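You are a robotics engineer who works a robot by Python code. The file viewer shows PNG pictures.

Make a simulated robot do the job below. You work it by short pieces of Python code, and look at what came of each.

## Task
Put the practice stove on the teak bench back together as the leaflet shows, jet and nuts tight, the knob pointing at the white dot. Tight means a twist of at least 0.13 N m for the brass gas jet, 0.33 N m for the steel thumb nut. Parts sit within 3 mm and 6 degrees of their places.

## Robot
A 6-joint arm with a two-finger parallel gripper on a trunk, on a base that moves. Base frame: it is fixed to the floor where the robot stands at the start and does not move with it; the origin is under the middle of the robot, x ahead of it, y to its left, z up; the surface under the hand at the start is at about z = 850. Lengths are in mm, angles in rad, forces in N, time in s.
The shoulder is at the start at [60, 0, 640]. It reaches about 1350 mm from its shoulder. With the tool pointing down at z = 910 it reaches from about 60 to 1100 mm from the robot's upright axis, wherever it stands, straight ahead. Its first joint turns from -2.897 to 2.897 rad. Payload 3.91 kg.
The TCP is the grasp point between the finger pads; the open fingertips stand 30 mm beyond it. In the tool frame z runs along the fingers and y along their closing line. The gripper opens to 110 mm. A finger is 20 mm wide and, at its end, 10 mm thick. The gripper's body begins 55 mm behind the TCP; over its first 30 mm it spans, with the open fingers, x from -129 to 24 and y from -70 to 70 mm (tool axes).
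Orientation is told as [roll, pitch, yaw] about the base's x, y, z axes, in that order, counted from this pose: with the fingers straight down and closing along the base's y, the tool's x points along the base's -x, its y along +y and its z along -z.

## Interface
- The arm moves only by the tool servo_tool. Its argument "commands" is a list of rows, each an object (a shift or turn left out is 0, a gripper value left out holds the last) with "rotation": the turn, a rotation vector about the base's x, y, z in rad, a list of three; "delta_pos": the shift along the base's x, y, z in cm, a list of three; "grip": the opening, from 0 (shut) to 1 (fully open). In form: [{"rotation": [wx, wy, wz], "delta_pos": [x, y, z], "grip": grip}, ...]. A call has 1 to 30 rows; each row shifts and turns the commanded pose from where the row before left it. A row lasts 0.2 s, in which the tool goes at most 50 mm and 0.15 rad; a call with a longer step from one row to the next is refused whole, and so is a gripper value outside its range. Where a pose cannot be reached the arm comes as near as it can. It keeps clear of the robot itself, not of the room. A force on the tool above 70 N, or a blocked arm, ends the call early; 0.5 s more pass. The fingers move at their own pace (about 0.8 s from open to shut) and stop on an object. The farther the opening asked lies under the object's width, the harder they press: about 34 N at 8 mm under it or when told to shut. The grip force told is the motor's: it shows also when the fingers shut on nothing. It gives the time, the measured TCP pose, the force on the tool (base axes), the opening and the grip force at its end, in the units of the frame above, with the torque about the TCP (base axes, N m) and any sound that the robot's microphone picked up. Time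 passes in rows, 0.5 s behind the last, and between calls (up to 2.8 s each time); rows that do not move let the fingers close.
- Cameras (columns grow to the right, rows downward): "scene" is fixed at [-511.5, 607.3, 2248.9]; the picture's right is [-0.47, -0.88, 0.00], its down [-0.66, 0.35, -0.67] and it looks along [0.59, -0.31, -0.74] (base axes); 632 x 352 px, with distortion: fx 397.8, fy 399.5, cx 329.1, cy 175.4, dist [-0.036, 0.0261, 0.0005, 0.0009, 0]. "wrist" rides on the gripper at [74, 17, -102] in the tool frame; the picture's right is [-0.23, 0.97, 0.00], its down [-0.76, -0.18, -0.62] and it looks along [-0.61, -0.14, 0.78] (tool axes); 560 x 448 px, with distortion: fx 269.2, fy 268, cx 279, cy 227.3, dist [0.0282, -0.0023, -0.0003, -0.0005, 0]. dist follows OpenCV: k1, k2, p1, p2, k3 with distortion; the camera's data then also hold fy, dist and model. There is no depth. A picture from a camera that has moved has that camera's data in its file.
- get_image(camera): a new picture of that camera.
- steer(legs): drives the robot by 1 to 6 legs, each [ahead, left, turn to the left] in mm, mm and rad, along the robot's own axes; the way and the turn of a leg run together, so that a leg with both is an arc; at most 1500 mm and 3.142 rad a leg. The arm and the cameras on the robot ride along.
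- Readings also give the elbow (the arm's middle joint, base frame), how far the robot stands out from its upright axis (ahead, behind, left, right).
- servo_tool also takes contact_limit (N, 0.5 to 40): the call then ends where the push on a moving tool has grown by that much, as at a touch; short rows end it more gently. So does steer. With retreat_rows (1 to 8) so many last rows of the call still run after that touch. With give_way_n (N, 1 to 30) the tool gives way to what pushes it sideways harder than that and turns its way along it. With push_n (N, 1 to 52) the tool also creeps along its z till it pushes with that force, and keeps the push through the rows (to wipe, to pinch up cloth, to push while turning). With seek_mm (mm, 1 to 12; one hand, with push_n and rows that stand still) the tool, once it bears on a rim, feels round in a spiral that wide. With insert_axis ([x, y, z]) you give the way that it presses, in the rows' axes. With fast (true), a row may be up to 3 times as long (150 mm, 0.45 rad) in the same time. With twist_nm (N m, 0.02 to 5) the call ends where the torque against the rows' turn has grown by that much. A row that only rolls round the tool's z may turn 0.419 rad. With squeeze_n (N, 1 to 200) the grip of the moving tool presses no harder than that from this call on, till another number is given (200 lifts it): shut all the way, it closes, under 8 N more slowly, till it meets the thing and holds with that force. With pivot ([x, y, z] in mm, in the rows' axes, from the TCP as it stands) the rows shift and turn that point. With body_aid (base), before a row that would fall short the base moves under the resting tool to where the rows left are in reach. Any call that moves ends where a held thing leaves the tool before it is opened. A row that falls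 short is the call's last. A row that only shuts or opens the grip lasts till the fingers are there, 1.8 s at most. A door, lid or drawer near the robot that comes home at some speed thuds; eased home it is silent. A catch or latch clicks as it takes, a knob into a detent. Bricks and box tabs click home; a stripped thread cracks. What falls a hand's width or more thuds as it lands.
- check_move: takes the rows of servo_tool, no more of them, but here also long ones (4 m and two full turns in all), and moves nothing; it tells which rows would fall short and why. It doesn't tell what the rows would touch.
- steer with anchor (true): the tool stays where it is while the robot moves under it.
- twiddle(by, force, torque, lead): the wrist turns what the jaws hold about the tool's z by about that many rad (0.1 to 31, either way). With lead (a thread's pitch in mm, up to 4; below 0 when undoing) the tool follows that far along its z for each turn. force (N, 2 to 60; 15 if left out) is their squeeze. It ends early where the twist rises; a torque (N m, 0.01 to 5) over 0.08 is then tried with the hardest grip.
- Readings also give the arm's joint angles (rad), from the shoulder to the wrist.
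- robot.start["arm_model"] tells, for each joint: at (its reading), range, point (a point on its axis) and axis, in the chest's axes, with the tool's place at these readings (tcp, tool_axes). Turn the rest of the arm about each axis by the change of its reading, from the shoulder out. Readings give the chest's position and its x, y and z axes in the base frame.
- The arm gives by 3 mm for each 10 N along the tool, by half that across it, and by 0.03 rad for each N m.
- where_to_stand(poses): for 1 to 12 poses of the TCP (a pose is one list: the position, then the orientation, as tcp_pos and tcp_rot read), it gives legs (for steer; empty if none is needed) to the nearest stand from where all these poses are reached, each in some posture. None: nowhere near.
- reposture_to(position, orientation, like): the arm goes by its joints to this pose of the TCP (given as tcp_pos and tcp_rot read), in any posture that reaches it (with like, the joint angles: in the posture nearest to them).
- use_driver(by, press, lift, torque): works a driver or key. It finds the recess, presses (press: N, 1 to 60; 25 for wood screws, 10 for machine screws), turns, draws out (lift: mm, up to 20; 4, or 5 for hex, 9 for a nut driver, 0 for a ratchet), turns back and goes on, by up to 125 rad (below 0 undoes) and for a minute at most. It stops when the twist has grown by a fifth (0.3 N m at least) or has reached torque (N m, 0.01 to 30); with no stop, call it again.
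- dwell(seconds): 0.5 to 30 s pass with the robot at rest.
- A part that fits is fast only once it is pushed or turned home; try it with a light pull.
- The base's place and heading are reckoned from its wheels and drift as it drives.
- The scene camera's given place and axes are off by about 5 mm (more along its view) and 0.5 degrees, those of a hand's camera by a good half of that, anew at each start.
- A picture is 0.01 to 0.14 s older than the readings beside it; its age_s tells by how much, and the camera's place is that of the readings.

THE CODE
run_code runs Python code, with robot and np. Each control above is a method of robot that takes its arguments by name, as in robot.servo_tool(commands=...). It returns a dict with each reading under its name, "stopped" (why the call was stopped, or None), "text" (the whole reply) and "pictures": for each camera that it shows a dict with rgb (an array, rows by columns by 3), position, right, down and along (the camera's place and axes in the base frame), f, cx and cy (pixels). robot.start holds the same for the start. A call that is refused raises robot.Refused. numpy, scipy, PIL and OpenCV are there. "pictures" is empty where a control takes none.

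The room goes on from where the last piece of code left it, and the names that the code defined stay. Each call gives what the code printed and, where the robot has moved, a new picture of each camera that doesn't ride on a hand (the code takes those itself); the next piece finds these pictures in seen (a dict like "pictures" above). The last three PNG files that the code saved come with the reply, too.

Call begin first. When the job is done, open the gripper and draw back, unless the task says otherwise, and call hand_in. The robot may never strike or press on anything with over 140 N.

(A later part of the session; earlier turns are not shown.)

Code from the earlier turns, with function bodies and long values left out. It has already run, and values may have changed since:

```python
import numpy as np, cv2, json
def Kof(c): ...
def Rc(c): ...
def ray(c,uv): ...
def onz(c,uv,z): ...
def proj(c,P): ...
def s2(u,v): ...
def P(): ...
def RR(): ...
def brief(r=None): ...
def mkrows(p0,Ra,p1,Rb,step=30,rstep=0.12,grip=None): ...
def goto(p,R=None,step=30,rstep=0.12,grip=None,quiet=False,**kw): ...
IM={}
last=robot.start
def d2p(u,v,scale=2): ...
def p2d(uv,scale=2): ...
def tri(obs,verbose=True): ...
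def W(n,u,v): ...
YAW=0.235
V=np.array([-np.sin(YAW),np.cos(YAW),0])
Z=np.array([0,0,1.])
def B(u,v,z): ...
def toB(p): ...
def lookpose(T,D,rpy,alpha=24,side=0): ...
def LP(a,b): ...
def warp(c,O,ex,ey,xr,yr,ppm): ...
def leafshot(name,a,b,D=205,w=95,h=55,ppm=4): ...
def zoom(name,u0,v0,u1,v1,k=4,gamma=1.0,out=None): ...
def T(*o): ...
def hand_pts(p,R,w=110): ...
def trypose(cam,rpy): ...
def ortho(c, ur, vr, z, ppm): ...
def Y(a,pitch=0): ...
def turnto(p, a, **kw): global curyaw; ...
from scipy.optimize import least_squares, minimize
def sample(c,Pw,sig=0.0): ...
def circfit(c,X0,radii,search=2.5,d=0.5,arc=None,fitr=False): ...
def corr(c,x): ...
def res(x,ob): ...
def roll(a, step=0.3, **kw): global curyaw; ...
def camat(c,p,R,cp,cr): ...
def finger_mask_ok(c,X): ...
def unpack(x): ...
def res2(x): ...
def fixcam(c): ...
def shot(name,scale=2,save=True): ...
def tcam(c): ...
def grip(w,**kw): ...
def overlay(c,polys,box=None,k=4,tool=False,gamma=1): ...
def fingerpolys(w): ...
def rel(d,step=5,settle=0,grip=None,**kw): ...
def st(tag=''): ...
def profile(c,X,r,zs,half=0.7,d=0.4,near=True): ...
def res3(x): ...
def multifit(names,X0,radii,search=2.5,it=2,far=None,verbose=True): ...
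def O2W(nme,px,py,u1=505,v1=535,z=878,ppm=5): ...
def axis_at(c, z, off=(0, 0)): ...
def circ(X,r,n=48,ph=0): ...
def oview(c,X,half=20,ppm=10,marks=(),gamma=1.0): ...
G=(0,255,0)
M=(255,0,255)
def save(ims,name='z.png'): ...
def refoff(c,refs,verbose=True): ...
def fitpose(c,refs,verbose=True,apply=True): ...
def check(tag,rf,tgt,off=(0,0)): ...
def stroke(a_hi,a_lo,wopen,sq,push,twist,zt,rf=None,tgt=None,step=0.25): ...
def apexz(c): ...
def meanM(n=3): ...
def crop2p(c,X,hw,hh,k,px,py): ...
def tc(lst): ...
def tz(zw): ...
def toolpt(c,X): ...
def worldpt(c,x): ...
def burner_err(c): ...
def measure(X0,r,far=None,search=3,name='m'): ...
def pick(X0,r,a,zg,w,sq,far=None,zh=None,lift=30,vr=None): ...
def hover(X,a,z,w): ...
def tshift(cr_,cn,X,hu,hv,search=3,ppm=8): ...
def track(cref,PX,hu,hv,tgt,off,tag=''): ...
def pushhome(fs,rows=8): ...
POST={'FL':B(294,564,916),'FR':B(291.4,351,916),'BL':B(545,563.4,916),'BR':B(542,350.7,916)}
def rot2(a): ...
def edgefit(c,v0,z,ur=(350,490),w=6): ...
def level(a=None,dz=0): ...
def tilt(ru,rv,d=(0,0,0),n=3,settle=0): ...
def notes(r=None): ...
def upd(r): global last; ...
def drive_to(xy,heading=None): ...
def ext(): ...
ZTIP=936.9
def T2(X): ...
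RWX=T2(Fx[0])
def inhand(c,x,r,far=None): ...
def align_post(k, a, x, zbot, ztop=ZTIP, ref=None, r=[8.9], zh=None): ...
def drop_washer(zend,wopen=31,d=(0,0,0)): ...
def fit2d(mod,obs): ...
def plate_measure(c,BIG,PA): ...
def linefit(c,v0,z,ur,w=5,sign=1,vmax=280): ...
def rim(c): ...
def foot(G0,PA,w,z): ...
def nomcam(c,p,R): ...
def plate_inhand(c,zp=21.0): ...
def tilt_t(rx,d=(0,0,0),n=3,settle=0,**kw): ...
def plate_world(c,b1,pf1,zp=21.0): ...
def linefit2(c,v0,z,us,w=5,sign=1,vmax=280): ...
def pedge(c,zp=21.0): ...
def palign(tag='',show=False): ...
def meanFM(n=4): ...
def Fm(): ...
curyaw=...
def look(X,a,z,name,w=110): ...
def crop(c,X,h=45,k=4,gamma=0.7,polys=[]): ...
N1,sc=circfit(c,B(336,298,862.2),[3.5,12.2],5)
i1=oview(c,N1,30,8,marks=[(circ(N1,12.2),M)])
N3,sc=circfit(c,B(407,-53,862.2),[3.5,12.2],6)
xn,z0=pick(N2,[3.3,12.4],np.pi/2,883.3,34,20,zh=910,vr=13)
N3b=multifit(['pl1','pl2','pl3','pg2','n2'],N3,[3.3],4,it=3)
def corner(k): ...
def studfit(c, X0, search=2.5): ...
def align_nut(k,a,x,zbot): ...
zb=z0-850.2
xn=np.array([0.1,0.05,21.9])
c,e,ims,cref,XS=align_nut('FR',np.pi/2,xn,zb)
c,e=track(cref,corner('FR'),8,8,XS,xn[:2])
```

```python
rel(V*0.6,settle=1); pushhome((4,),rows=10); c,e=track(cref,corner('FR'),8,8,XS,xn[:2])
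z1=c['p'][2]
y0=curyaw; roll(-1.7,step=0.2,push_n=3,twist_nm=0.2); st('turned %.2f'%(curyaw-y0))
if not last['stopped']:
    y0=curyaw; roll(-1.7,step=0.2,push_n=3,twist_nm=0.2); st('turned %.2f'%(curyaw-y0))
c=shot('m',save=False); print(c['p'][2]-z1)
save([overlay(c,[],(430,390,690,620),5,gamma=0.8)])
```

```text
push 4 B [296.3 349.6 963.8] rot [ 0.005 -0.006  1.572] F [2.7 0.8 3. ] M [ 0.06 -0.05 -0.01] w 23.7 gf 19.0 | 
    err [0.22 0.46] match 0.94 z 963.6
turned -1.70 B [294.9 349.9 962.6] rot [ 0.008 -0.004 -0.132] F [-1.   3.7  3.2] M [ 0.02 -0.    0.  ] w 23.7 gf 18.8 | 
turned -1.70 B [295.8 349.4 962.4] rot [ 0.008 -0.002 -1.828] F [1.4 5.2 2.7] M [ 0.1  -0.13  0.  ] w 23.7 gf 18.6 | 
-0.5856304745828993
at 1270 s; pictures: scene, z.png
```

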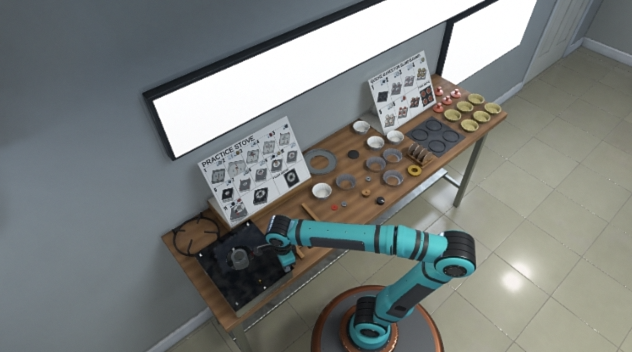

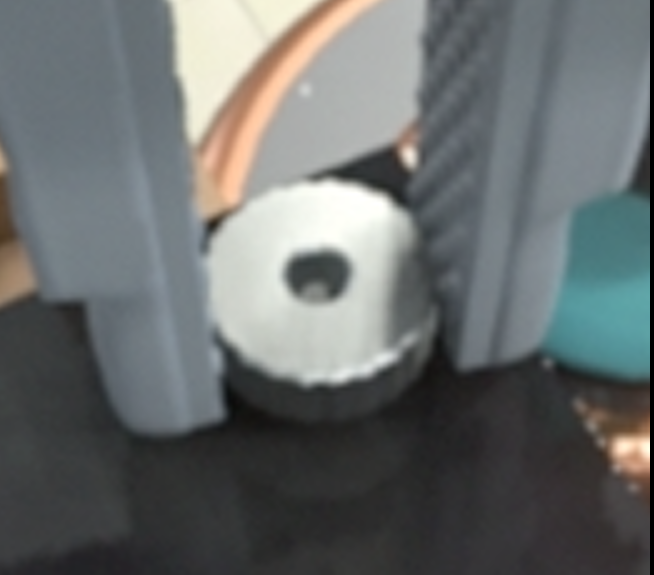

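```python
def syncyaw(g=None):
    global curyaw
    y=last['tcp_rot'][2]-YAW; g=curyaw if g is None else g; curyaw=y+2*np.pi*np.round((g-y)/(2*np.pi))
rel(V*0.6,settle=1); st()
grip(33); rel(Z*1.0); roll(np.pi/2-curyaw,step=0.4); rel([0,0,0]); st()
c,e=track(cref,corner('FR'),8,8,XS,(0,0))
X,sc=circfit(c,XS*[1,1,0]+Z*941.2,[3.3,12.2],2.5); print('nut',toB(X-XS).round(2),sc,toolpt(c,X).round(2))
rel(-e*0.7+Z*(962.5-c['p'][2]),settle=1)
r=upd(robot.twiddle(by=6.3,force=15,torque=0.45,lead=1.0)); print(r['text'][:900]); syncyaw(); st()
```

```text
B [295.9 349.5 962.4] rot [ 0.005 -0.002 -1.831] F [-0.3  3.8 -1.1] M [ 0.04 -0.01  0.01] w 23.7 gf 18.6 | 
 B [295.4 349.3 964.2] rot [ 1.00e-03 -5.00e-03  1.57e+00] F [ 0.5 -0.6  0.4] M [-0.01  0.02  0.01] w 33.2 gf 0.1 | 
    err [-0.08  1.08] match 0.91 z 963.9
nut [-1.16  0.37  4.3 ] 20.024721861854676 [ 0.56 -0.29 22.73]
clock: 1293.1
tcp_pos: [206.5, 408.8, 962.3]
tcp_rot: [-0.002, 0.008, -1.355]
force: [-0.2, 0.9, 0.3]
mean force: [0.21, -0.09, -0.12]
moment: [0.0, 0.03, 0.01]
width: 35.8
gripper_force: 0.0
joint angles: [-0.646, -0.433, 0.0, 2.142, 0.009, 1.428, 2.231]
elbow: [-144.8, -15.0, 1198.0]
robot x, y, heading: [-71.5, 126.3, 0.229]
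stands out: [395.0, 305.0, 307.0, 305.0]
chest position: [-11.4, 144.6, 639.5]
chest axes: [[0.9735, 0.2288, -0.0009], [-0.2288, 0.9735, 0.0], [0.0009, 0.0002, 1.0]]
fingers rolled: 6.301
strokes: 3
 B [296.  349.5 962.3] rot [-0.002  0.008 -1.59 ] F [0.  0.9 0.3] M [0.01 0.03 0.01] w 35.8 gf 0.0 |
at 1293 s; pictures: scene
```

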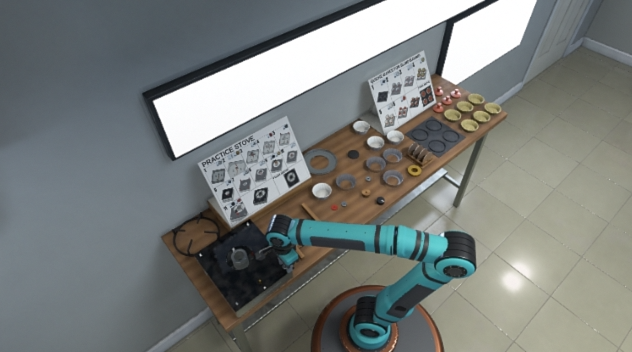

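```python
AL="joints allow a turn about the tool's z of"
def syncyaw():
    global curyaw
    y=last['tcp_rot'][2]-YAW; g=-2.27+last[AL][0]; curyaw=y+2*np.pi*np.round((g-y)/(2*np.pi))
syncyaw(); print(curyaw)
def nutz(c,XS):
    # height of the nut's top from where its centre shows along the stud's line
    best=max((circfit(c,XS*[1,1,0]+Z*z,[3.3,12.2],1.0)[1],z) for z in np.arange(934,946,1.0))
    X,sc=circfit(c,XS*[1,1,0]+Z*best[1],[3.3,12.2],1.5); d=X-c['position']; t=((XS-c['position'])[:2]@d[:2])/(d[:2]@d[:2]); Xn=c['position']+d*t
    print('  nut top z %.1f'%Xn[2],'side',toB(Xn-XS)[:2].round(2),'sc %.1f'%sc); return Xn
XN=B(296,349.3,0)
c=shot('m',save=False); nutz(c,XN); i1=overlay(c,[],(430,390,690,620),4,gamma=0.8)
r=upd(robot.twiddle(by=12.6,force=15,torque=0.45,lead=1.0)); print([l for l in r['text'].split('\n')[14:]]); syncyaw(); st()
c=shot('m',save=False); nutz(c,XN); save([i1,overlay(c,[],(430,390,690,620),4,gamma=0.8)])
```

```text
Traceback (most recent call last):
  File "code148", line 6, in <module>
    syncyaw(); print(curyaw)
    ~~~~~~~^^
  File "code148", line 5, in syncyaw
    y=last['tcp_rot'][2]-YAW; g=-2.27+last[AL][0]; curyaw=y+2*np.pi*np.round((g-y)/(2*np.pi))
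                                      ~~~~^^^^
KeyError: "joints allow a turn about the tool's z of"
at 1293 s; pictures: none, as the robot has not moved
```

```python
def syncyaw():
    global curyaw
    q=last['joint angles']; y=last['tcp_rot'][2]-YAW; g=-1.59-(q[6]-2.231)*J6S; curyaw=y+2*np.pi*np.round((g-y)/(2*np.pi))
rel([0,0,0]); print(last['joint angles'],last[AL])
J6S=1 if abs(last[AL][0]-0.68)<0.2 else None
J6S=1; syncyaw(); print(curyaw)
def nutz(c,XS):
    best=max((circfit(c,XS*[1,1,0]+Z*z,[3.3,12.2],1.0)[1],z) for z in np.arange(934,946,1.0))
    X,sc=circfit(c,XS*[1,1,0]+Z*best[1],[3.3,12.2],1.5); d=X-c['position']; t=((XS-c['position'])[:2]@d[:2])/(d[:2]@d[:2]); Xn=c['position']+d*t
    print('  nut top z %.1f'%Xn[2],'side',toB(Xn-XS)[:2].round(2),'sc %.1f'%sc); return Xn
XN=B(296,349.3,0)
c=shot('m',save=False); nutz(c,XN); i1=overlay(c,[],(430,390,690,620),4,gamma=0.8)
r=upd(robot.twiddle(by=12.6,force=15,torque=0.45,lead=1.0)); print([l for l in r['text'].split('\n')[8:] if 'chest' not in l]); syncyaw(); st()
c=shot('m',save=False); nutz(c,XN); save([i1,overlay(c,[],(430,390,690,620),4,gamma=0.8)])
```

```text
[-0.646, -0.433, 0.0, 2.142, 0.009, 1.428, 2.231] [0.698, -5.236]
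-1.5899999999999999
  nut top z 939.7 side [ 0.28 -0.06] sc 22.5
   NOTE: ['stopped: it turns too hard, or the strokes slip, at about 0.31 N m']
['joint angles: [-0.656, -0.435, 0.0, 2.145, -0.007, 1.424, 2.428]', 'elbow: [-143.7, -17.6, 1197.4]', 'robot x, y, heading: [-71.5, 126.3, 0.229]', 'stands out: [393.0, 305.0, 305.0, 305.0]', 'fingers rolled: 9.076', 'strokes: 6', 'stopped: it turns too hard, or the strokes slip, at about 0.31 N m']
 B [295.1 349.9 960.9] rot [ 0.008  0.002 -1.774] F [-0.7  0.8  1.1] M [-0.01 -0.02  0.  ] w 36.3 gf 0.0 | it turns too hard, or the strokes slip, at about 0.31 N m
  nut top z 937.4 side [-0.4   0.17] sc 24.7
at 1344 s; pictures: scene, z.png
```

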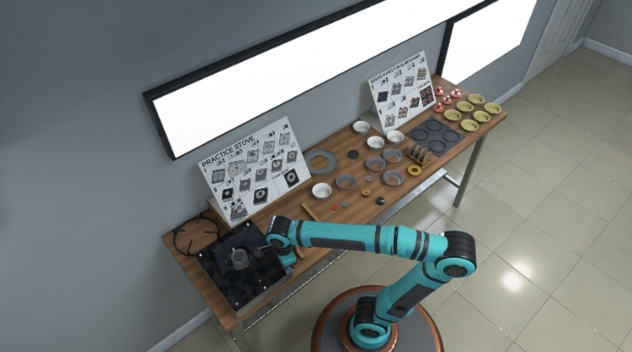

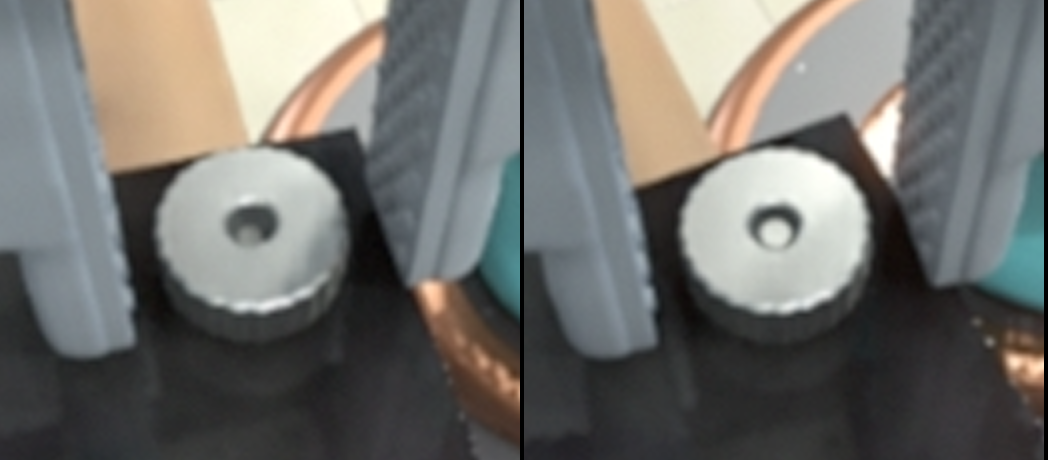

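```python
roll(0.5-curyaw,step=0.4); rel([0,0,0]); c=shot('m',save=False); Xn=nutz(c,XN)
X,sc=circfit(c,Xn*[1,1,0]+Z*937.3,[3.3,12.2],2); e=axis_at(c,937.3)-X; print(toB(e))
rel(-e*0.8+Z*(957.8-c['p'][2]),step=1.5,settle=1,contact_limit=3); st()
grip(0,squeeze_n=200); st('grip'); m0=meanM(2); print(m0)
for i in range(8):
    y0=curyaw; roll(-0.06,step=0.03); m=meanM(2); print('yaw %.3f M %.3f'%(curyaw,m), last['width'], toB(np.array(last['force'])).round(1))
    if abs(m)>0.42: break
```

```text
nut top z 938.5 side [ 0.02 -0.08] sc 20.4
[-0.69092418  0.28959259  0.        ]
 B [296.2 350.1 958.1] rot [0.013 0.001 0.498] F [ 0.1 -0.2  0.3] M [-0.01  0.02 -0.02] w 36.3 gf 0.1 | 
grip B [296.2 350.  958. ] rot [0.011 0.003 0.498] F [-0.9 -1.9  1.9] M [-0.04 -0.01  0.04] w 22.8 gf 33.6 | 
0.095
yaw 0.447 M 0.115 22.3 [-0.1 -3.6  3.4]
yaw 0.387 M 0.100 22.3 [-0.6 -2.6  1.5]
yaw 0.330 M 0.115 22.3 [-0.7 -4.1 -0.4]
yaw 0.270 M 0.115 22.3 [-0.5 -2.9  2.7]
yaw 0.212 M 0.140 22.3 [ 0.2 -2.6  2.6]
yaw 0.154 M 0.090 22.3 [-0.2 -2.6  2.6]
yaw 0.092 M 0.140 22.3 [-0.9 -3.2 -0.1]
yaw 0.029 M 0.115 22.3 [-0.7 -2.7  2.5]
at 1362 s; pictures: scene
```

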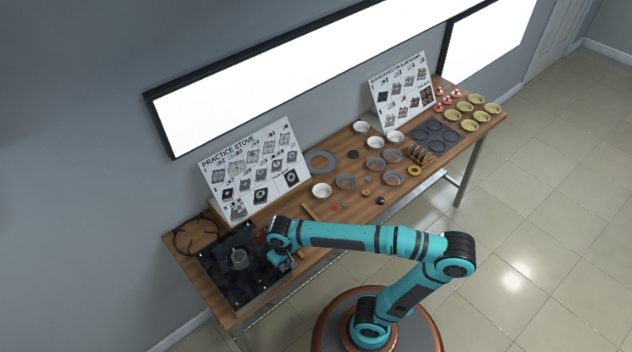

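```python
c0=shot('m0',save=False)
y0=curyaw; roll(-0.9,step=0.1,twist_nm=0.33); st('turned %.2f'%(curyaw-y0)); print(meanM(2))
c1=shot('m1',save=False)
save([overlay(c_,[],(470,410,650,590),8,gamma=0.7) for c_ in(c0,c1)])
```

```text
turned -0.25 B [296.  350.1 957.9] rot [ 0.007 -0.001 -0.225] F [-1.3 -3.  -0.6] M [-0.05  0.03 -0.09] w 22.8 gf 34.5 | stopped in row 4: the torque grew by the amount asked; the commanded p
-0.005000000000000001
at 1365 s; pictures: scene, z.png
```

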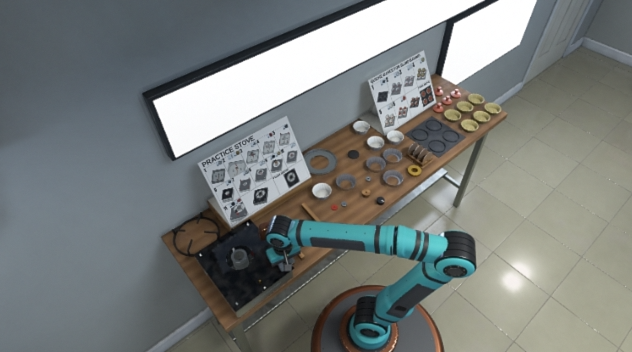

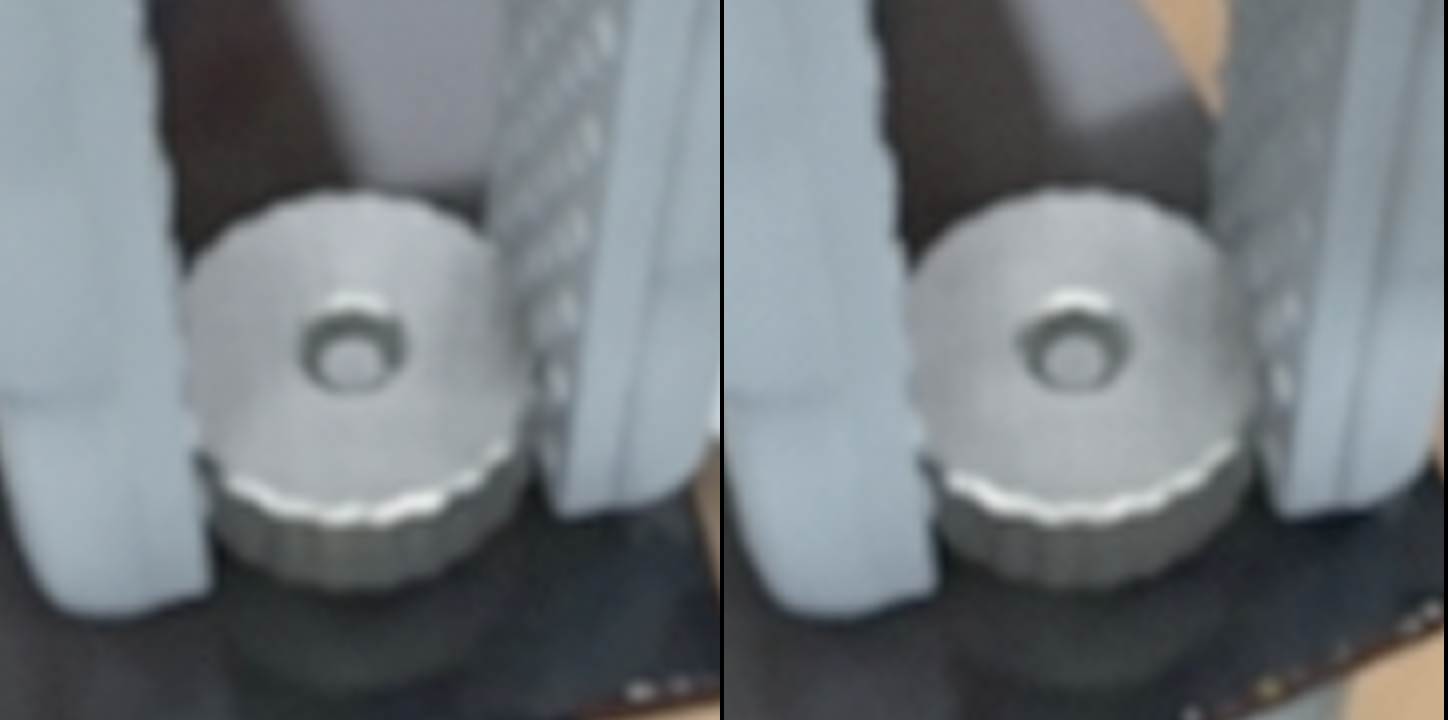

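```python
def tw(by,torque,force=30,lead=1.0):
    r=upd(robot.twiddle(by=by,force=force,torque=torque,lead=lead)); print([l for l in r['text'].split('\n')[8:] if not any(s in l for s in('chest','elbow','stands','heading'))]); syncyaw(); st('yaw %.2f'%curyaw); return r
print(curyaw); r=tw(1.0,0.45)
```

```text
-0.22499999999999998
['joint angles: [-0.648, -0.431, 0.0, 2.147, 0.007, 1.422, 1.014]', 'fingers rolled: 0.0', 'strokes: 2', 'stopped: the twist at the wrist rose to the torque asked for']
yaw -0.37 B [296.  350.2 958. ] rot [ 0.006  0.007 -0.373] F [-0.4  0.3 -0.8] M [ 0.01 -0.02  0.01] w 35.2 gf 0.1 | the twist at the wrist rose to the torque asked for
at 1374 s; pictures: scene
```

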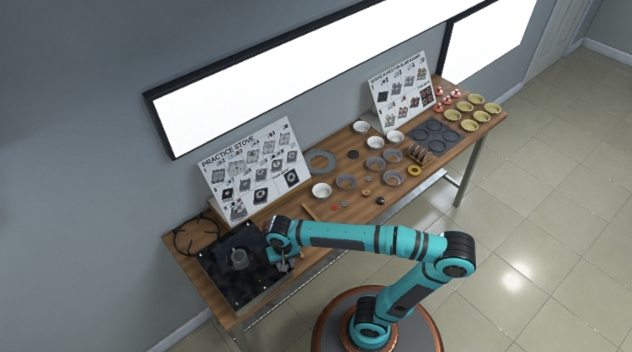

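```python
rel(Z*60,step=15)
turnto(N1*[1,1,0]+Z*1020,-2.0,grip=33/110); goto(N1*[1,1,0]+Z*960,Y(-2.0),step=15,quiet=True); rel([0,0,0]); st()
c,X,sc=measure(N1,[3.3,12.2],1.5,3); e=axis_at(c,862)-X; print(toB(X),sc,toB(e))
Fp=foot(X,-2.0,33,925)
save([oview(c,X,50,6,marks=[(circ(X,12.2),M)]+[(f,G) for f in Fp],gamma=0.8)])
```

```text
B [333.9 297.7 960.2] rot [-2.000e-03 -1.000e-03 -1.996e+00] F [-0.3 -0.7  0.7] M [0.02 0.06 0.03] w 33.4 gf 0.1 | 
[334.42954017 296.9689531  862.2       ] 23.957642301562352 [-0.54202884  0.30887895 -0.2       ]
at 1380 s; pictures: scene, z.png
```

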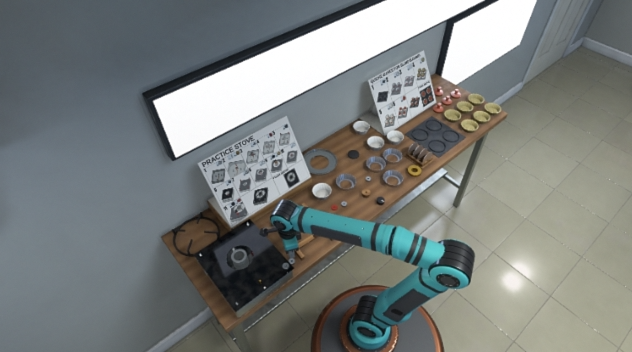

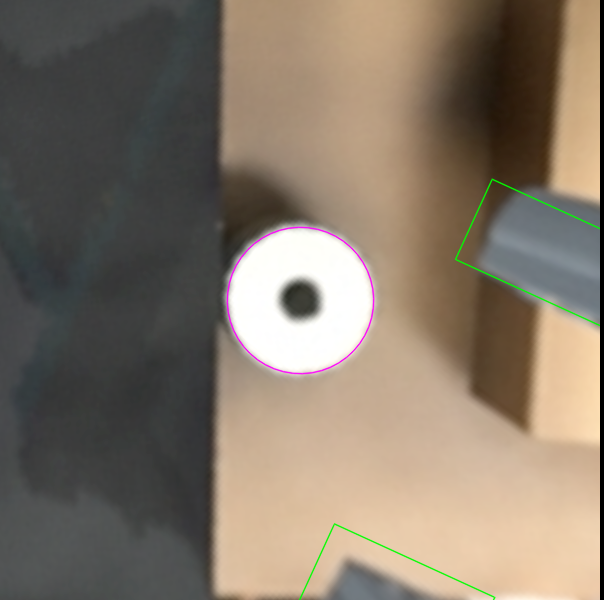

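```python
N1=0.5*(N1+X); a=-1.62
goto(N1*[1,1,0]+Z*950,Y(a),quiet=True); curyaw=a; rel([0,0,0]); c,X,sc=measure(N1,[3.3,12.2],1.3,2.5); e=axis_at(c,862.2)-X; print(toB(X),sc,toB(e))
rel(-e+Z*(890-c['p'][2]),step=6,settle=1,contact_limit=4); st()
c=shot('m',save=False); e=axis_at(c,862.2)-0.5*(X+N1); print(toB(e))
rel(-e*0.6+Z*(883.3-c['p'][2]),step=2,settle=1,contact_limit=3); st()
grip(0,squeeze_n=20); st('grip'); c=shot('m',save=False); z0=c['p'][2]
rel(Z*80,step=8,settle=1); st()
def nut_inhand(z0):
    c=shot('m',save=False); X,sc=circfit(c,worldpt(c,np.array([0,0,z0-861.8])),[3.3,12.2],3); x=toolpt(c,X); print('in hand',x.round(2),'sc %.1f'%sc,'z0 %.1f'%z0); return x,oview(c,X,22,9,marks=[(circ(X,12.2),M),(axis_at(c,X[2]),G)])
xn,im=nut_inhand(z0); save([im])
```

```text
[335.62330879 297.37261855 862.2       ] 23.398742054273896 [ 1.14374224 -0.47691159  0.        ]
 B [334.7 298.7 889.5] rot [ 0.    -0.003 -1.623] F [0.3 0.9 0.6] M [-0.01  0.01 -0.01] w 33.4 gf 0.1 | 
[0.57742451 0.70103241 0.        ]
 B [333.  296.9 884. ] rot [ 0.    -0.003 -1.623] F [0.4 1.1 0. ] M [ 0.    0.01 -0.03] w 33.4 gf 0.1 | 
grip B [332.9 296.7 884.2] rot [ 1.000e-03  2.000e-03 -1.624e+00] F [ 0.   0.1 -0.7] M [-0.01  0.    0.02] w 23.3 gf 19.0 | 
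 B [334.  296.1 962.1] rot [ 1.000e-03  2.000e-03 -1.624e+00] F [-0.7  0.4 -0.1] M [-0.01 -0.01  0.01] w 23.3 gf 18.9 | 
in hand [ 0.07 -0.07 22.03] sc 17.1 z0 883.8
at 1389 s; pictures: scene, z.png
```

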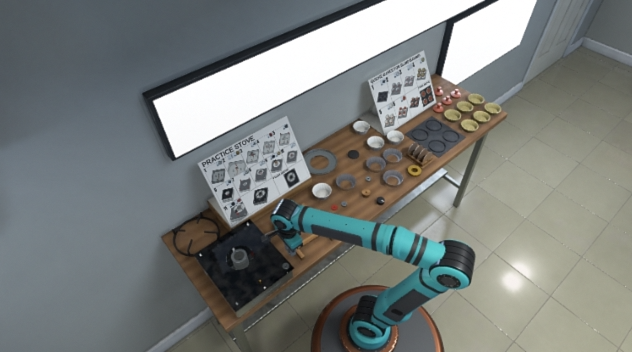

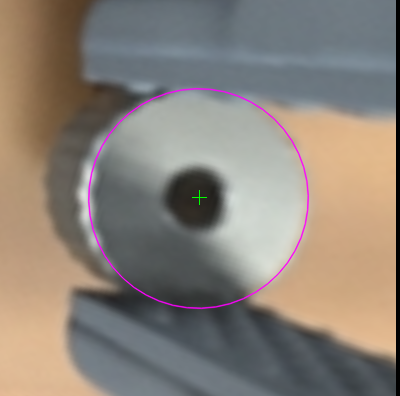

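```python
zb=z0-850.2
c,e,ims,cref,XS=align_nut('BL',-np.pi/2,xn,zb); st(); save(ims)
```

```text
hover off [0.93 0.27] sc 9.1 r 3.20 err [-0.85 -0.74]
    err [-0.54 -0.51] match 0.89 z 981.7
    err [0.13 0.15] match 0.85 z 975.7
 B [553.6 561.3 976.4] rot [-0.004  0.002 -1.569] F [ 0.3  0.1 -1.8] M [ 0.01 -0.01  0.02] w 23.3 gf 18.6 |
at 1400 s; pictures: scene, z.png
```

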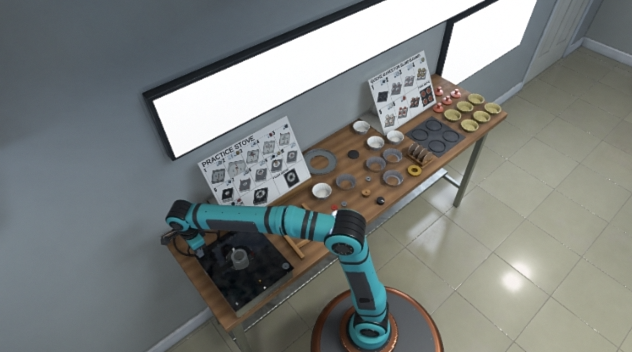

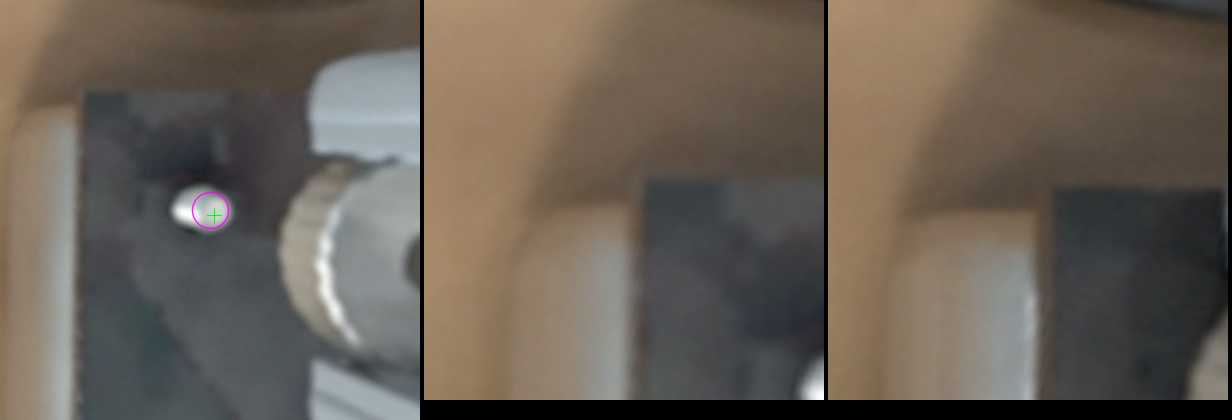

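```python
def relax(k=0.15,mx=0.8):
    F=Fm(); d=B(F[0],F[1],0)*k; n=np.linalg.norm(d)
    if n>0.35: rel(d*min(1,mx/n),settle=2); st('relax')
def seat_nut(k,e):
    rel(-e*0.5+Z*-11,step=1,contact_limit=3); st('touch')
    pushhome((4,),rows=10); relax(); pushhome((4,),rows=6); c,e=track(cref,corner(k),8,8,XS,xn[:2]); print('sunk',ZTIP+zb-c['p'][2],last[AL]); return c
c=seat_nut('BL',e)
save([overlay(c,[],(430,390,690,620),4,gamma=0.8)])
```

```text
touch B [554.1 560.6 970.3] rot [-0.004  0.002 -1.569] F [-0.   0.8 -0.2] M [ 0.01 -0.01 -0.02] w 23.3 gf 18.8 | stopped in row 7: the force on the tool changed by as much as was aske
push 4 B [554.  560.5 970. ] rot [-0.002  0.003 -1.569] F [1.8 1.1 2.8] M [-0.02 -0.07  0.02] w 23.3 gf 19.1 | 
push 4 B [554.  560.4 970. ] rot [-0.002  0.003 -1.569] F [1.3 0.9 3.2] M [ 0.   -0.04  0.02] w 23.3 gf 19.0 | 
    err [-0.25 -0.06] match 0.82 z 970.5
sunk 0.03611290108369758 [0.698, -5.236]
at 1405 s; pictures: scene, z.png
```

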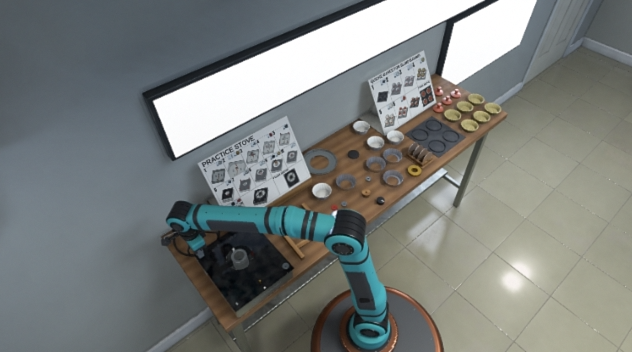

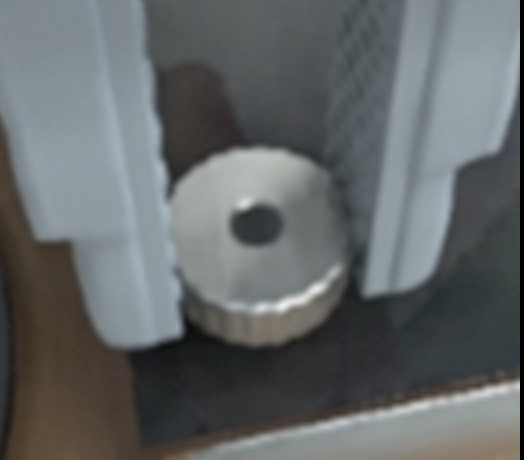

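```python
rel(B(0.6,0.4,0.3),settle=2); st(); pushhome((4,),rows=12); relax(); pushhome((4,),rows=6); c,e=track(cref,corner('BL'),8,8,XS,xn[:2]); print('sunk',ZTIP+zb-c['p'][2])
```

```text
B [554.  560.4 969.9] rot [-0.004  0.002 -1.569] F [-0.2 -0.1  3.9] M [ 0.01  0.04 -0.01] w 23.3 gf 19.0 | 
push 4 B [554.1 560.5 969.9] rot [-0.004  0.002 -1.569] F [-0.4 -0.7  3.7] M [-0.01  0.    0.03] w 23.3 gf 19.0 | 
push 4 B [554.3 560.6 969.9] rot [-0.004  0.002 -1.569] F [-0.  -0.1  3.8] M [-0.02  0.   -0.01] w 23.3 gf 19.1 | 
    err [0.02 0.07] match 0.83 z 970.4
sunk 0.1191434389428423
at 1410 s; pictures: scene
```

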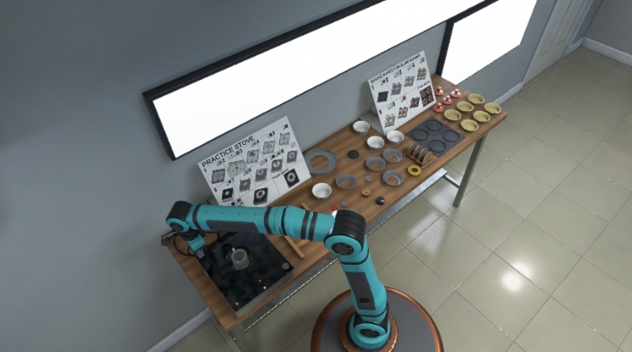

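```python
r=upd(robot.servo_tool(commands=[{'delta_pos':[0,0,0]}]*10,push_n=5,seek_mm=2.5)); st(); print(r['stopped']); print([l for l in r['text'].split('\n')[14:]])
c,e=track(cref,corner('BL'),8,8,XS,xn[:2]); print('sunk',ZTIP+zb-c['p'][2]); x_,im=nut_inhand(z0); save([im])
```

```text
B [553.4 560.4 965.4] rot [-0.002  0.    -1.566] F [-1.1 -0.8 -0.3] M [-0.07 -0.03  0.01] w 23.0 gf 17.3 | stopped in row 10: it sank and bears again, or is held from two sides;
stopped in row 10: it sank and bears again, or is held from two sides; the commanded pose is now the measured one
['chest position: [-11.7, 145.8, 639.0]', 'chest axes: [[0.9735, 0.2288, -0.003], [-0.2288, 0.9735, -0.0016], [0.0025, 0.0023, 1.0]]', 'stopped in row 10: it sank and bears again, or is held from two sides; the commanded pose is now the measured one']
    err [-0.35 -0.65] match 0.82 z 964.9
sunk 5.652299927634772
in hand [ 0.11 -0.08 22.03] sc 16.6 z0 883.8
at 1415 s; pictures: scene, z.png
```

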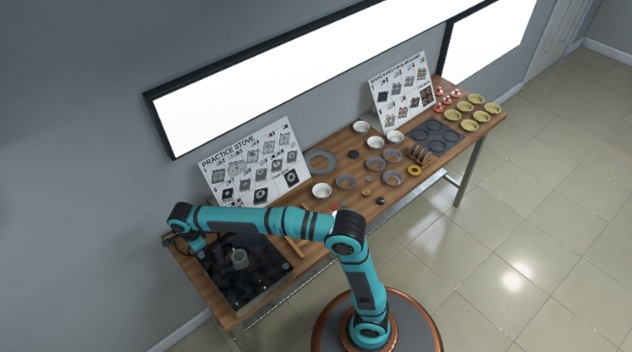

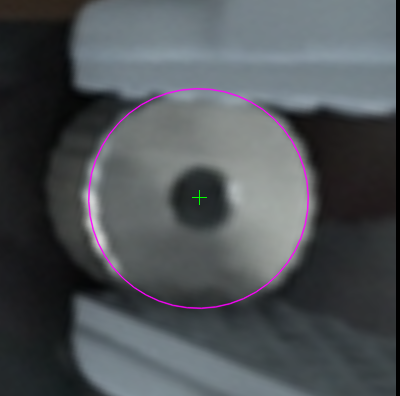

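```python
def nstroke(a_hi,a_lo,XN,dz=0.0,push=3,twist=0.2,sq=20,zt=None):
    z=P()[2]; grip(33); rel(Z*1.0)
    roll(a_hi-curyaw,step=0.3,contact_limit=5)
    if last['stopped']: st('STOP'); return 'blocked'
    rel([0,0,0]); c=shot('m',save=False); Xn=nutz(c,XN); e=(axis_at(c,Xn[2])-XN)*[1,1,0]; es=(axis_at(c,Xn[2])-Xn)*[1,1,0]; e=0.5*(e+es)
    zt=zt or max(957.8,Xn[2]+20.5)
    rel(-e*0.7+Z*(zt-c['p'][2]),settle=1,step=2)
    grip(0,squeeze_n=sq); st('shut')
    kw=dict(push_n=push) if push else {}
    y0=curyaw; n=int(np.ceil((curyaw-a_lo)/1.8)); da=(a_lo-curyaw)/n
    for i in range(n):
        roll(da,step=0.2,twist_nm=twist,**kw)
        if last['stopped']: break
    st('turned %.2f'%(curyaw-y0)); return last['stopped']
pushhome((3,),rows=6); y0=curyaw; roll(-0.55,step=0.15,push_n=3,twist_nm=0.2); st('turned %.2f'%(curyaw-y0))
XN=B(553.5,560.4,0)
s=nstroke(1.5,-2.0,XN); print(s)
```

```text
push 3 B [553.4 560.4 965.4] rot [-1.000e-03  0.000e+00 -1.566e+00] F [-1.7 -2.   3.1] M [-0.04 -0.04  0.03] w 22.9 gf 17.4 | 
turned -0.55 B [553.4 560.4 965.3] rot [-1.00e-03 -4.00e-03 -2.12e+00] F [-2.1 -1.   4.2] M [-0.01  0.04  0.02] w 22.9 gf 17.0 | 
  nut top z 939.2 side [ 0.64 -0.19] sc 20.0
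shut B [554.1 560.  959. ] rot [-0.004  0.002  1.505] F [-2.1 -0.9  1.2] M [-0.09 -0.15  0.04] w 24.3 gf 19.5 | 
turned -3.50 B [554.  560.3 958.2] rot [-4.000e-03 -1.000e-03 -1.997e+00] F [-2.1 -6.3  3.1] M [-0.05  0.03  0.  ] w 23.9 gf 19.2 | 
None
at 1430 s; pictures: scene
```

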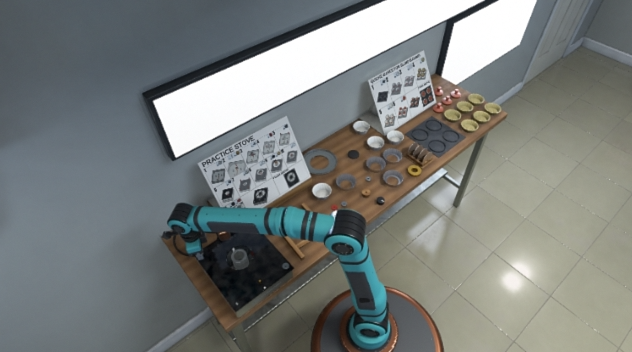

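```python
def centre_nut(zt,zn):
    c=shot('m',save=False); X,sc=circfit(c,axis_at(c,zn),[3.3,12.2],3.5); e=axis_at(c,zn)-X; print('  nut',toB(X).round(1),'sc %.1f'%sc,'err',toB(e)[:2].round(2))
    rel(-e*0.8+Z*(zt-c['p'][2]),settle=1,step=2); return c,X
grip(34,squeeze_n=200); rel(Z*3); c,X=centre_nut(961.5,942); i1=overlay(c,[],(430,390,690,620),4,gamma=0.8)
r=tw(22,0.45,force=15,lead=1.2)
c=shot('m',save=False); nutz(c,XN); save([i1,overlay(c,[],(430,390,690,620),4,gamma=0.8)])
```

```text
nut [552.9 560.3 942. ] sc 26.3 err [0.05 0.49]
   NOTE: ['stopped: it turns too hard, or the strokes slip, at about 0.33 N m']
['joint angles: [-0.672, 0.134, 0.0, 1.62, -0.007, 1.384, 2.332]', 'fingers rolled: 15.01', 'strokes: 8', 'stopped: it turns too hard, or the strokes slip, at about 0.33 N m']
yaw -1.66 B [553.4 559.9 958.4] rot [ 0.002 -0.005 -1.661] F [ 0.1 -1.2  0.9] M [-0.05  0.01  0.  ] w 38.5 gf 0.0 | it turns too hard, or the strokes slip, at about 0.33 N m
  nut top z 939.6 side [-0.27  0.08] sc 22.4
at 1503 s; pictures: scene, z.png
```

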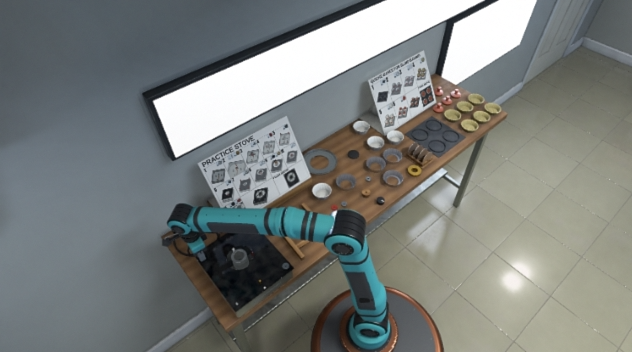

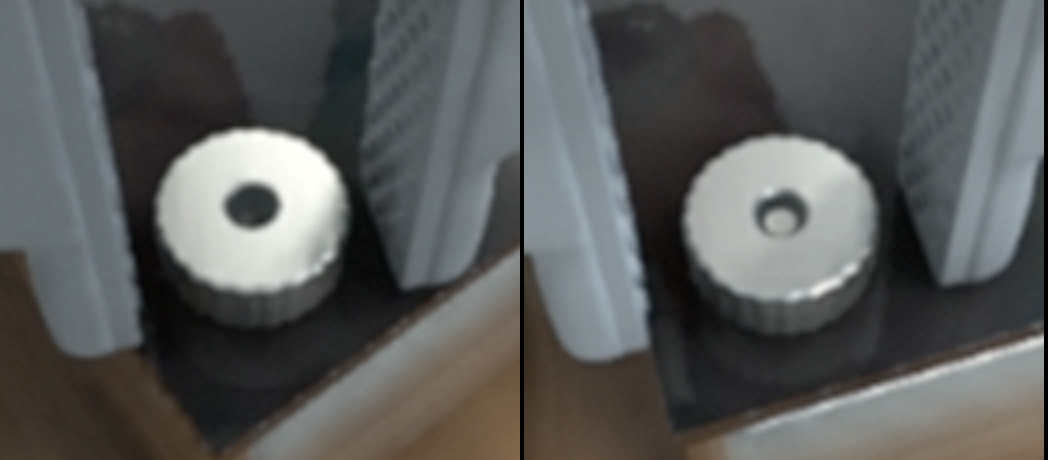

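```python
def finish_nut(a0,zt=957.8,zn=938.0,tq=0.45):
    roll(a0-curyaw,step=0.3); rel([0,0,0]); c,X=centre_nut(zt,zn)
    grip(0,squeeze_n=200); st('grip')
    for i in range(3):
        y0=curyaw; roll(-0.45,step=0.1,twist_nm=0.42); st('turned %.2f'%(curyaw-y0))
        if last['stopped']: break
    return last['stopped']
s=finish_nut(-0.3)
r=tw(1.0,0.45)
```

```text
nut [553.5 559.3 938. ] sc 20.1 err [-0.59  0.4 ]
grip B [553.3 561.2 956.8] rot [ 0.004 -0.004 -0.299] F [-2.3 -2.   0.1] M [ 0.13 -0.09 -0.04] w 23.3 gf 34.1 | 
turned -0.44 B [553.2 561.2 956.8] rot [ 0.003 -0.004 -0.739] F [-2.5 -1.9 -0.1] M [ 0.06 -0.05  0.32] w 23.3 gf 33.6 | 
turned -0.45 B [553.2 561.2 956.7] rot [ 0.004 -0.006 -1.187] F [-2.1 -2.5  0.7] M [-0.01 -0.04  0.4 ] w 23.4 gf 33.8 | 
turned -0.46 B [553.1 560.5 956.9] rot [ 0.    -0.006 -1.649] F [-4.3  0.7  0. ] M [0.01 0.03 0.19] w 23.7 gf 34.0 | 
['joint angles: [-0.67, 0.136, 0.0, 1.623, -0.002, 1.382, 2.005]', 'fingers rolled: 0.349', 'strokes: 2', 'stopped: the twist at the wrist rose to the torque asked for']
yaw -1.34 B [553.8 559.6 955.9] rot [-3.00e-03 -1.00e-03 -1.34e+00] F [-0.2 -0.3  0.5] M [ 0.01 -0.03  0.01] w 37.6 gf 0.1 | the twist at the wrist rose to the torque asked for
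at 1528 s; pictures: scene
```

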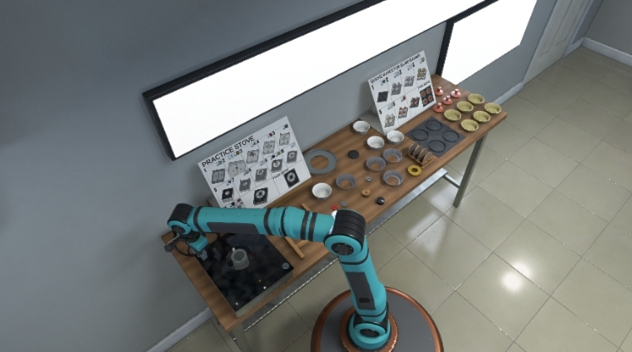

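```python
rel(Z*75,step=15); turnto(B(400,480,1040),-1.3); turnto(B(400,200,1040),np.pi/2,grip=34/110)
N3=B(403.4,-49.8,861.8)
turnto(N3*[1,1,0]+Z*1000,np.pi/2); rel([0,0,0]); c=shot('n3',2)
```

```text
at 1540 s; pictures: scene, n3.png
```

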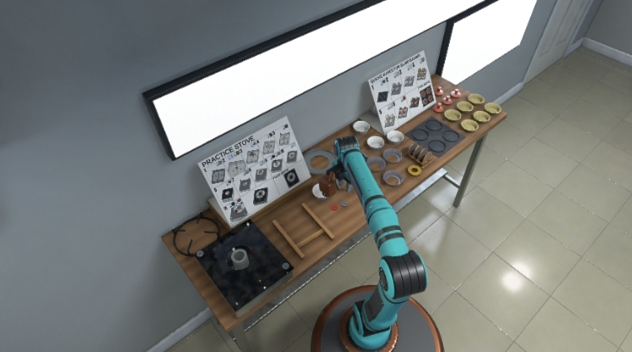

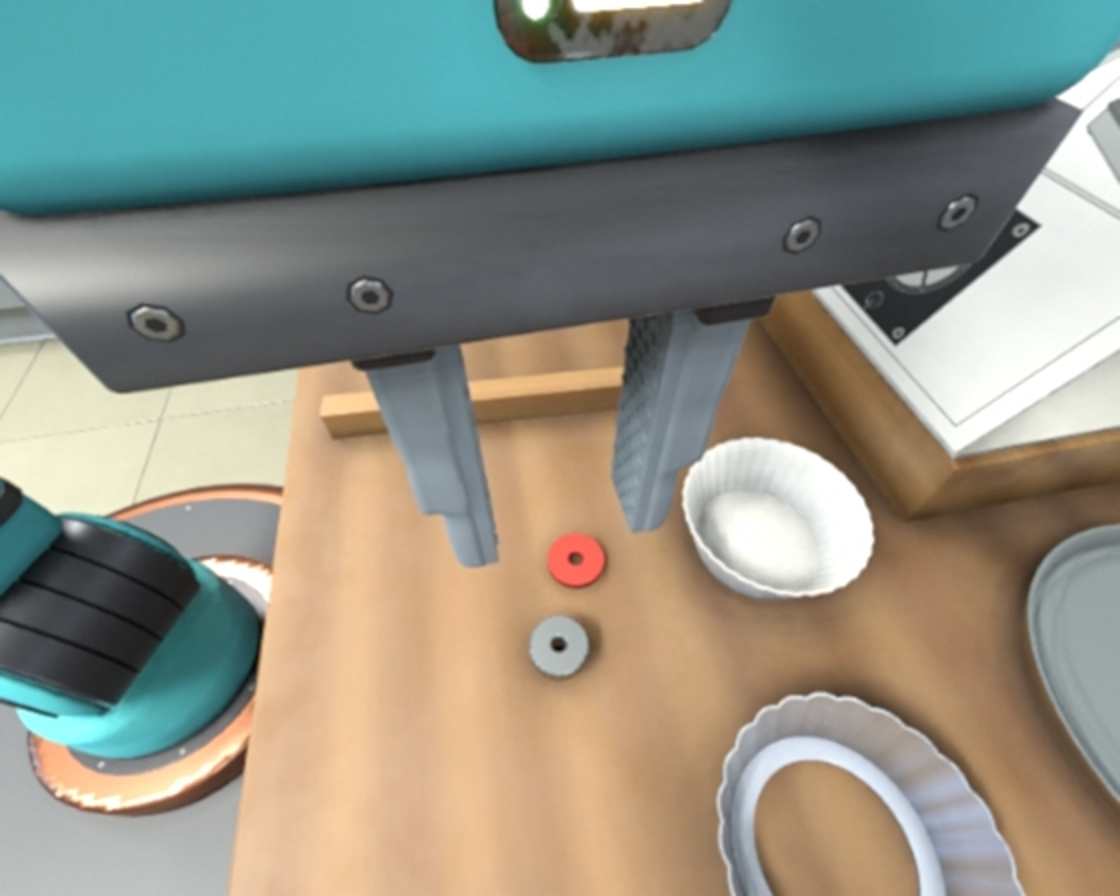

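```python
xn,z0=pick(N3,[3.3,12.3],np.pi/2,883.3,34,20,zh=910,vr=13); zb=z0-850.2
c,e,ims,cref,XS=align_nut('FL',-np.pi/2,xn,zb); st(); save(ims,'z2.png')
```

```text
hover err [-1.05  0.33] sc 17.2
low err [ 0.46 -0.18] sc 17.0
at B [402.8 -50.2 884. ] rot [0.    0.    1.576] F [ 0.1 -0.   0.9] M [ 0.04  0.   -0.02] w 34.3 gf 0.1 | 
grip B [404.  -49.7 883.1] rot [ 1.000e-03 -1.000e-03  1.568e+00] F [ 0.5 -0.3 -0.4] M [-0.03  0.02  0.  ] w 23.1 gf 18.6 | 
in hand [ 0.77 -0.04 20.7 ] z 882.5
lift B [403.5 -49.9 913.9] rot [ 1.000e-03 -1.000e-03  1.568e+00] F [-0.   0.4 -0.6] M [ 0.01 -0.01 -0.04] w 22.8 gf 18.9 | 
in hand [ 0.76 -0.04 20.7 ] sc 15.6
 hover off [ 1.57 -0.47] sc 9.2 r 2.55 err [-1.2  -0.23]
    err [-0.76 -0.9 ] match 0.54 z 980.7
    err [-0.89 -0.74] match 0.41 z 974.6
    err [0.44 1.38] match 0.56 z 972.0
 B [300.1 563.5 971.7] rot [-1.00e-03  1.00e-03 -1.57e+00] F [ 0.3 -0.4  0.3] M [ 0.    0.02 -0.04] w 22.8 gf 18.3 |
at 1561 s; pictures: scene, z.png, z2.png
```

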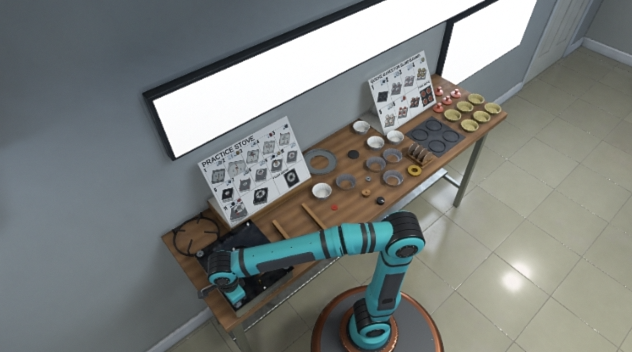

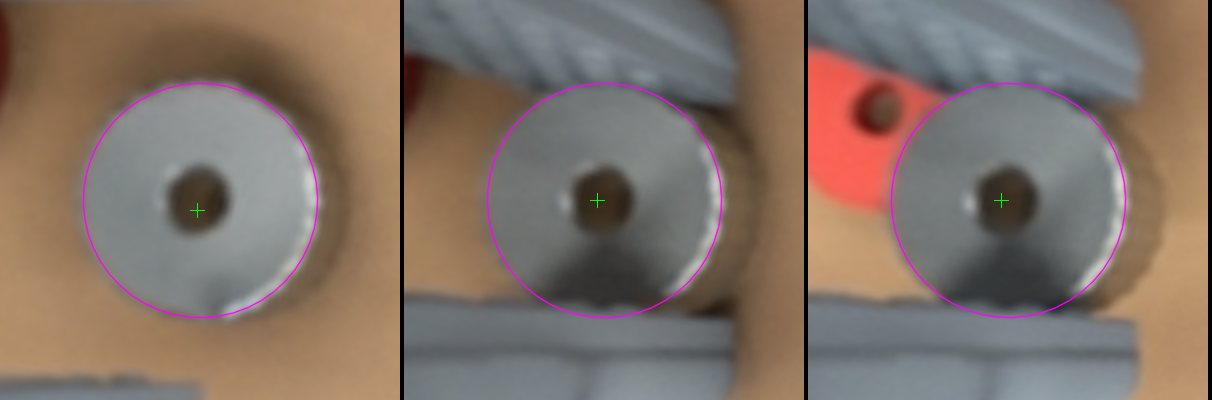

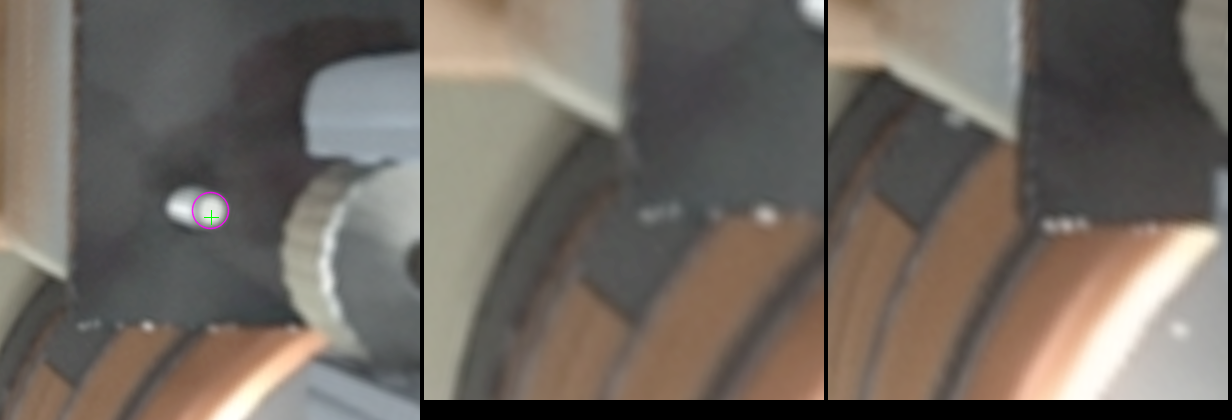

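```python
e=axis_at(c,ZTIP,xn[:2])-(XS+B(-1.5,0.6,0)); print(toB(e))
def seat_nut(e):
    rel(-e*0.6+Z*-1.0,settle=1); rel(Z*-8,step=1,contact_limit=3); st('touch')
    pushhome((4,),rows=8); sunk=ZTIP+zb-P()[2]
    if sunk<2:
        r=upd(robot.servo_tool(commands=[{'delta_pos':[0,0,0]}]*10,push_n=5,seek_mm=2.5)); st('seek')
    pushhome((4,),rows=8); relax(); c=shot('m',save=False); print('sunk',ZTIP+zb-c['p'][2],last[AL]); return c
c=seat_nut(e); x_,im=nut_inhand(z0); save([im])
```

```text
[0.9354836  0.78154504 0.        ]
touch B [298.3 562.7 962.4] rot [-1.00e-03  1.00e-03 -1.57e+00] F [-0.3  0.3 -0.1] M [-0.02  0.01  0.04] w 23.0 gf 17.9 | stopped in row 8: the force on the tool changed by as much as was aske
push 4 B [298.3 562.7 962.4] rot [-2.00e-03  1.00e-03 -1.57e+00] F [-1.5 -1.2  3.4] M [0.02 0.11 0.01] w 23.0 gf 17.6 | 
push 4 B [298.3 562.8 962.4] rot [-0.003 -0.003 -1.568] F [-0.3 -1.6  3.4] M [0.05 0.14 0.02] w 22.9 gf 19.8 | 
sunk 6.394662941306592 [0.349, -5.411]
in hand [-2.20e-01 -2.00e-02  2.07e+01] sc 18.0 z0 882.5
at 1568 s; pictures: scene, z.png
```

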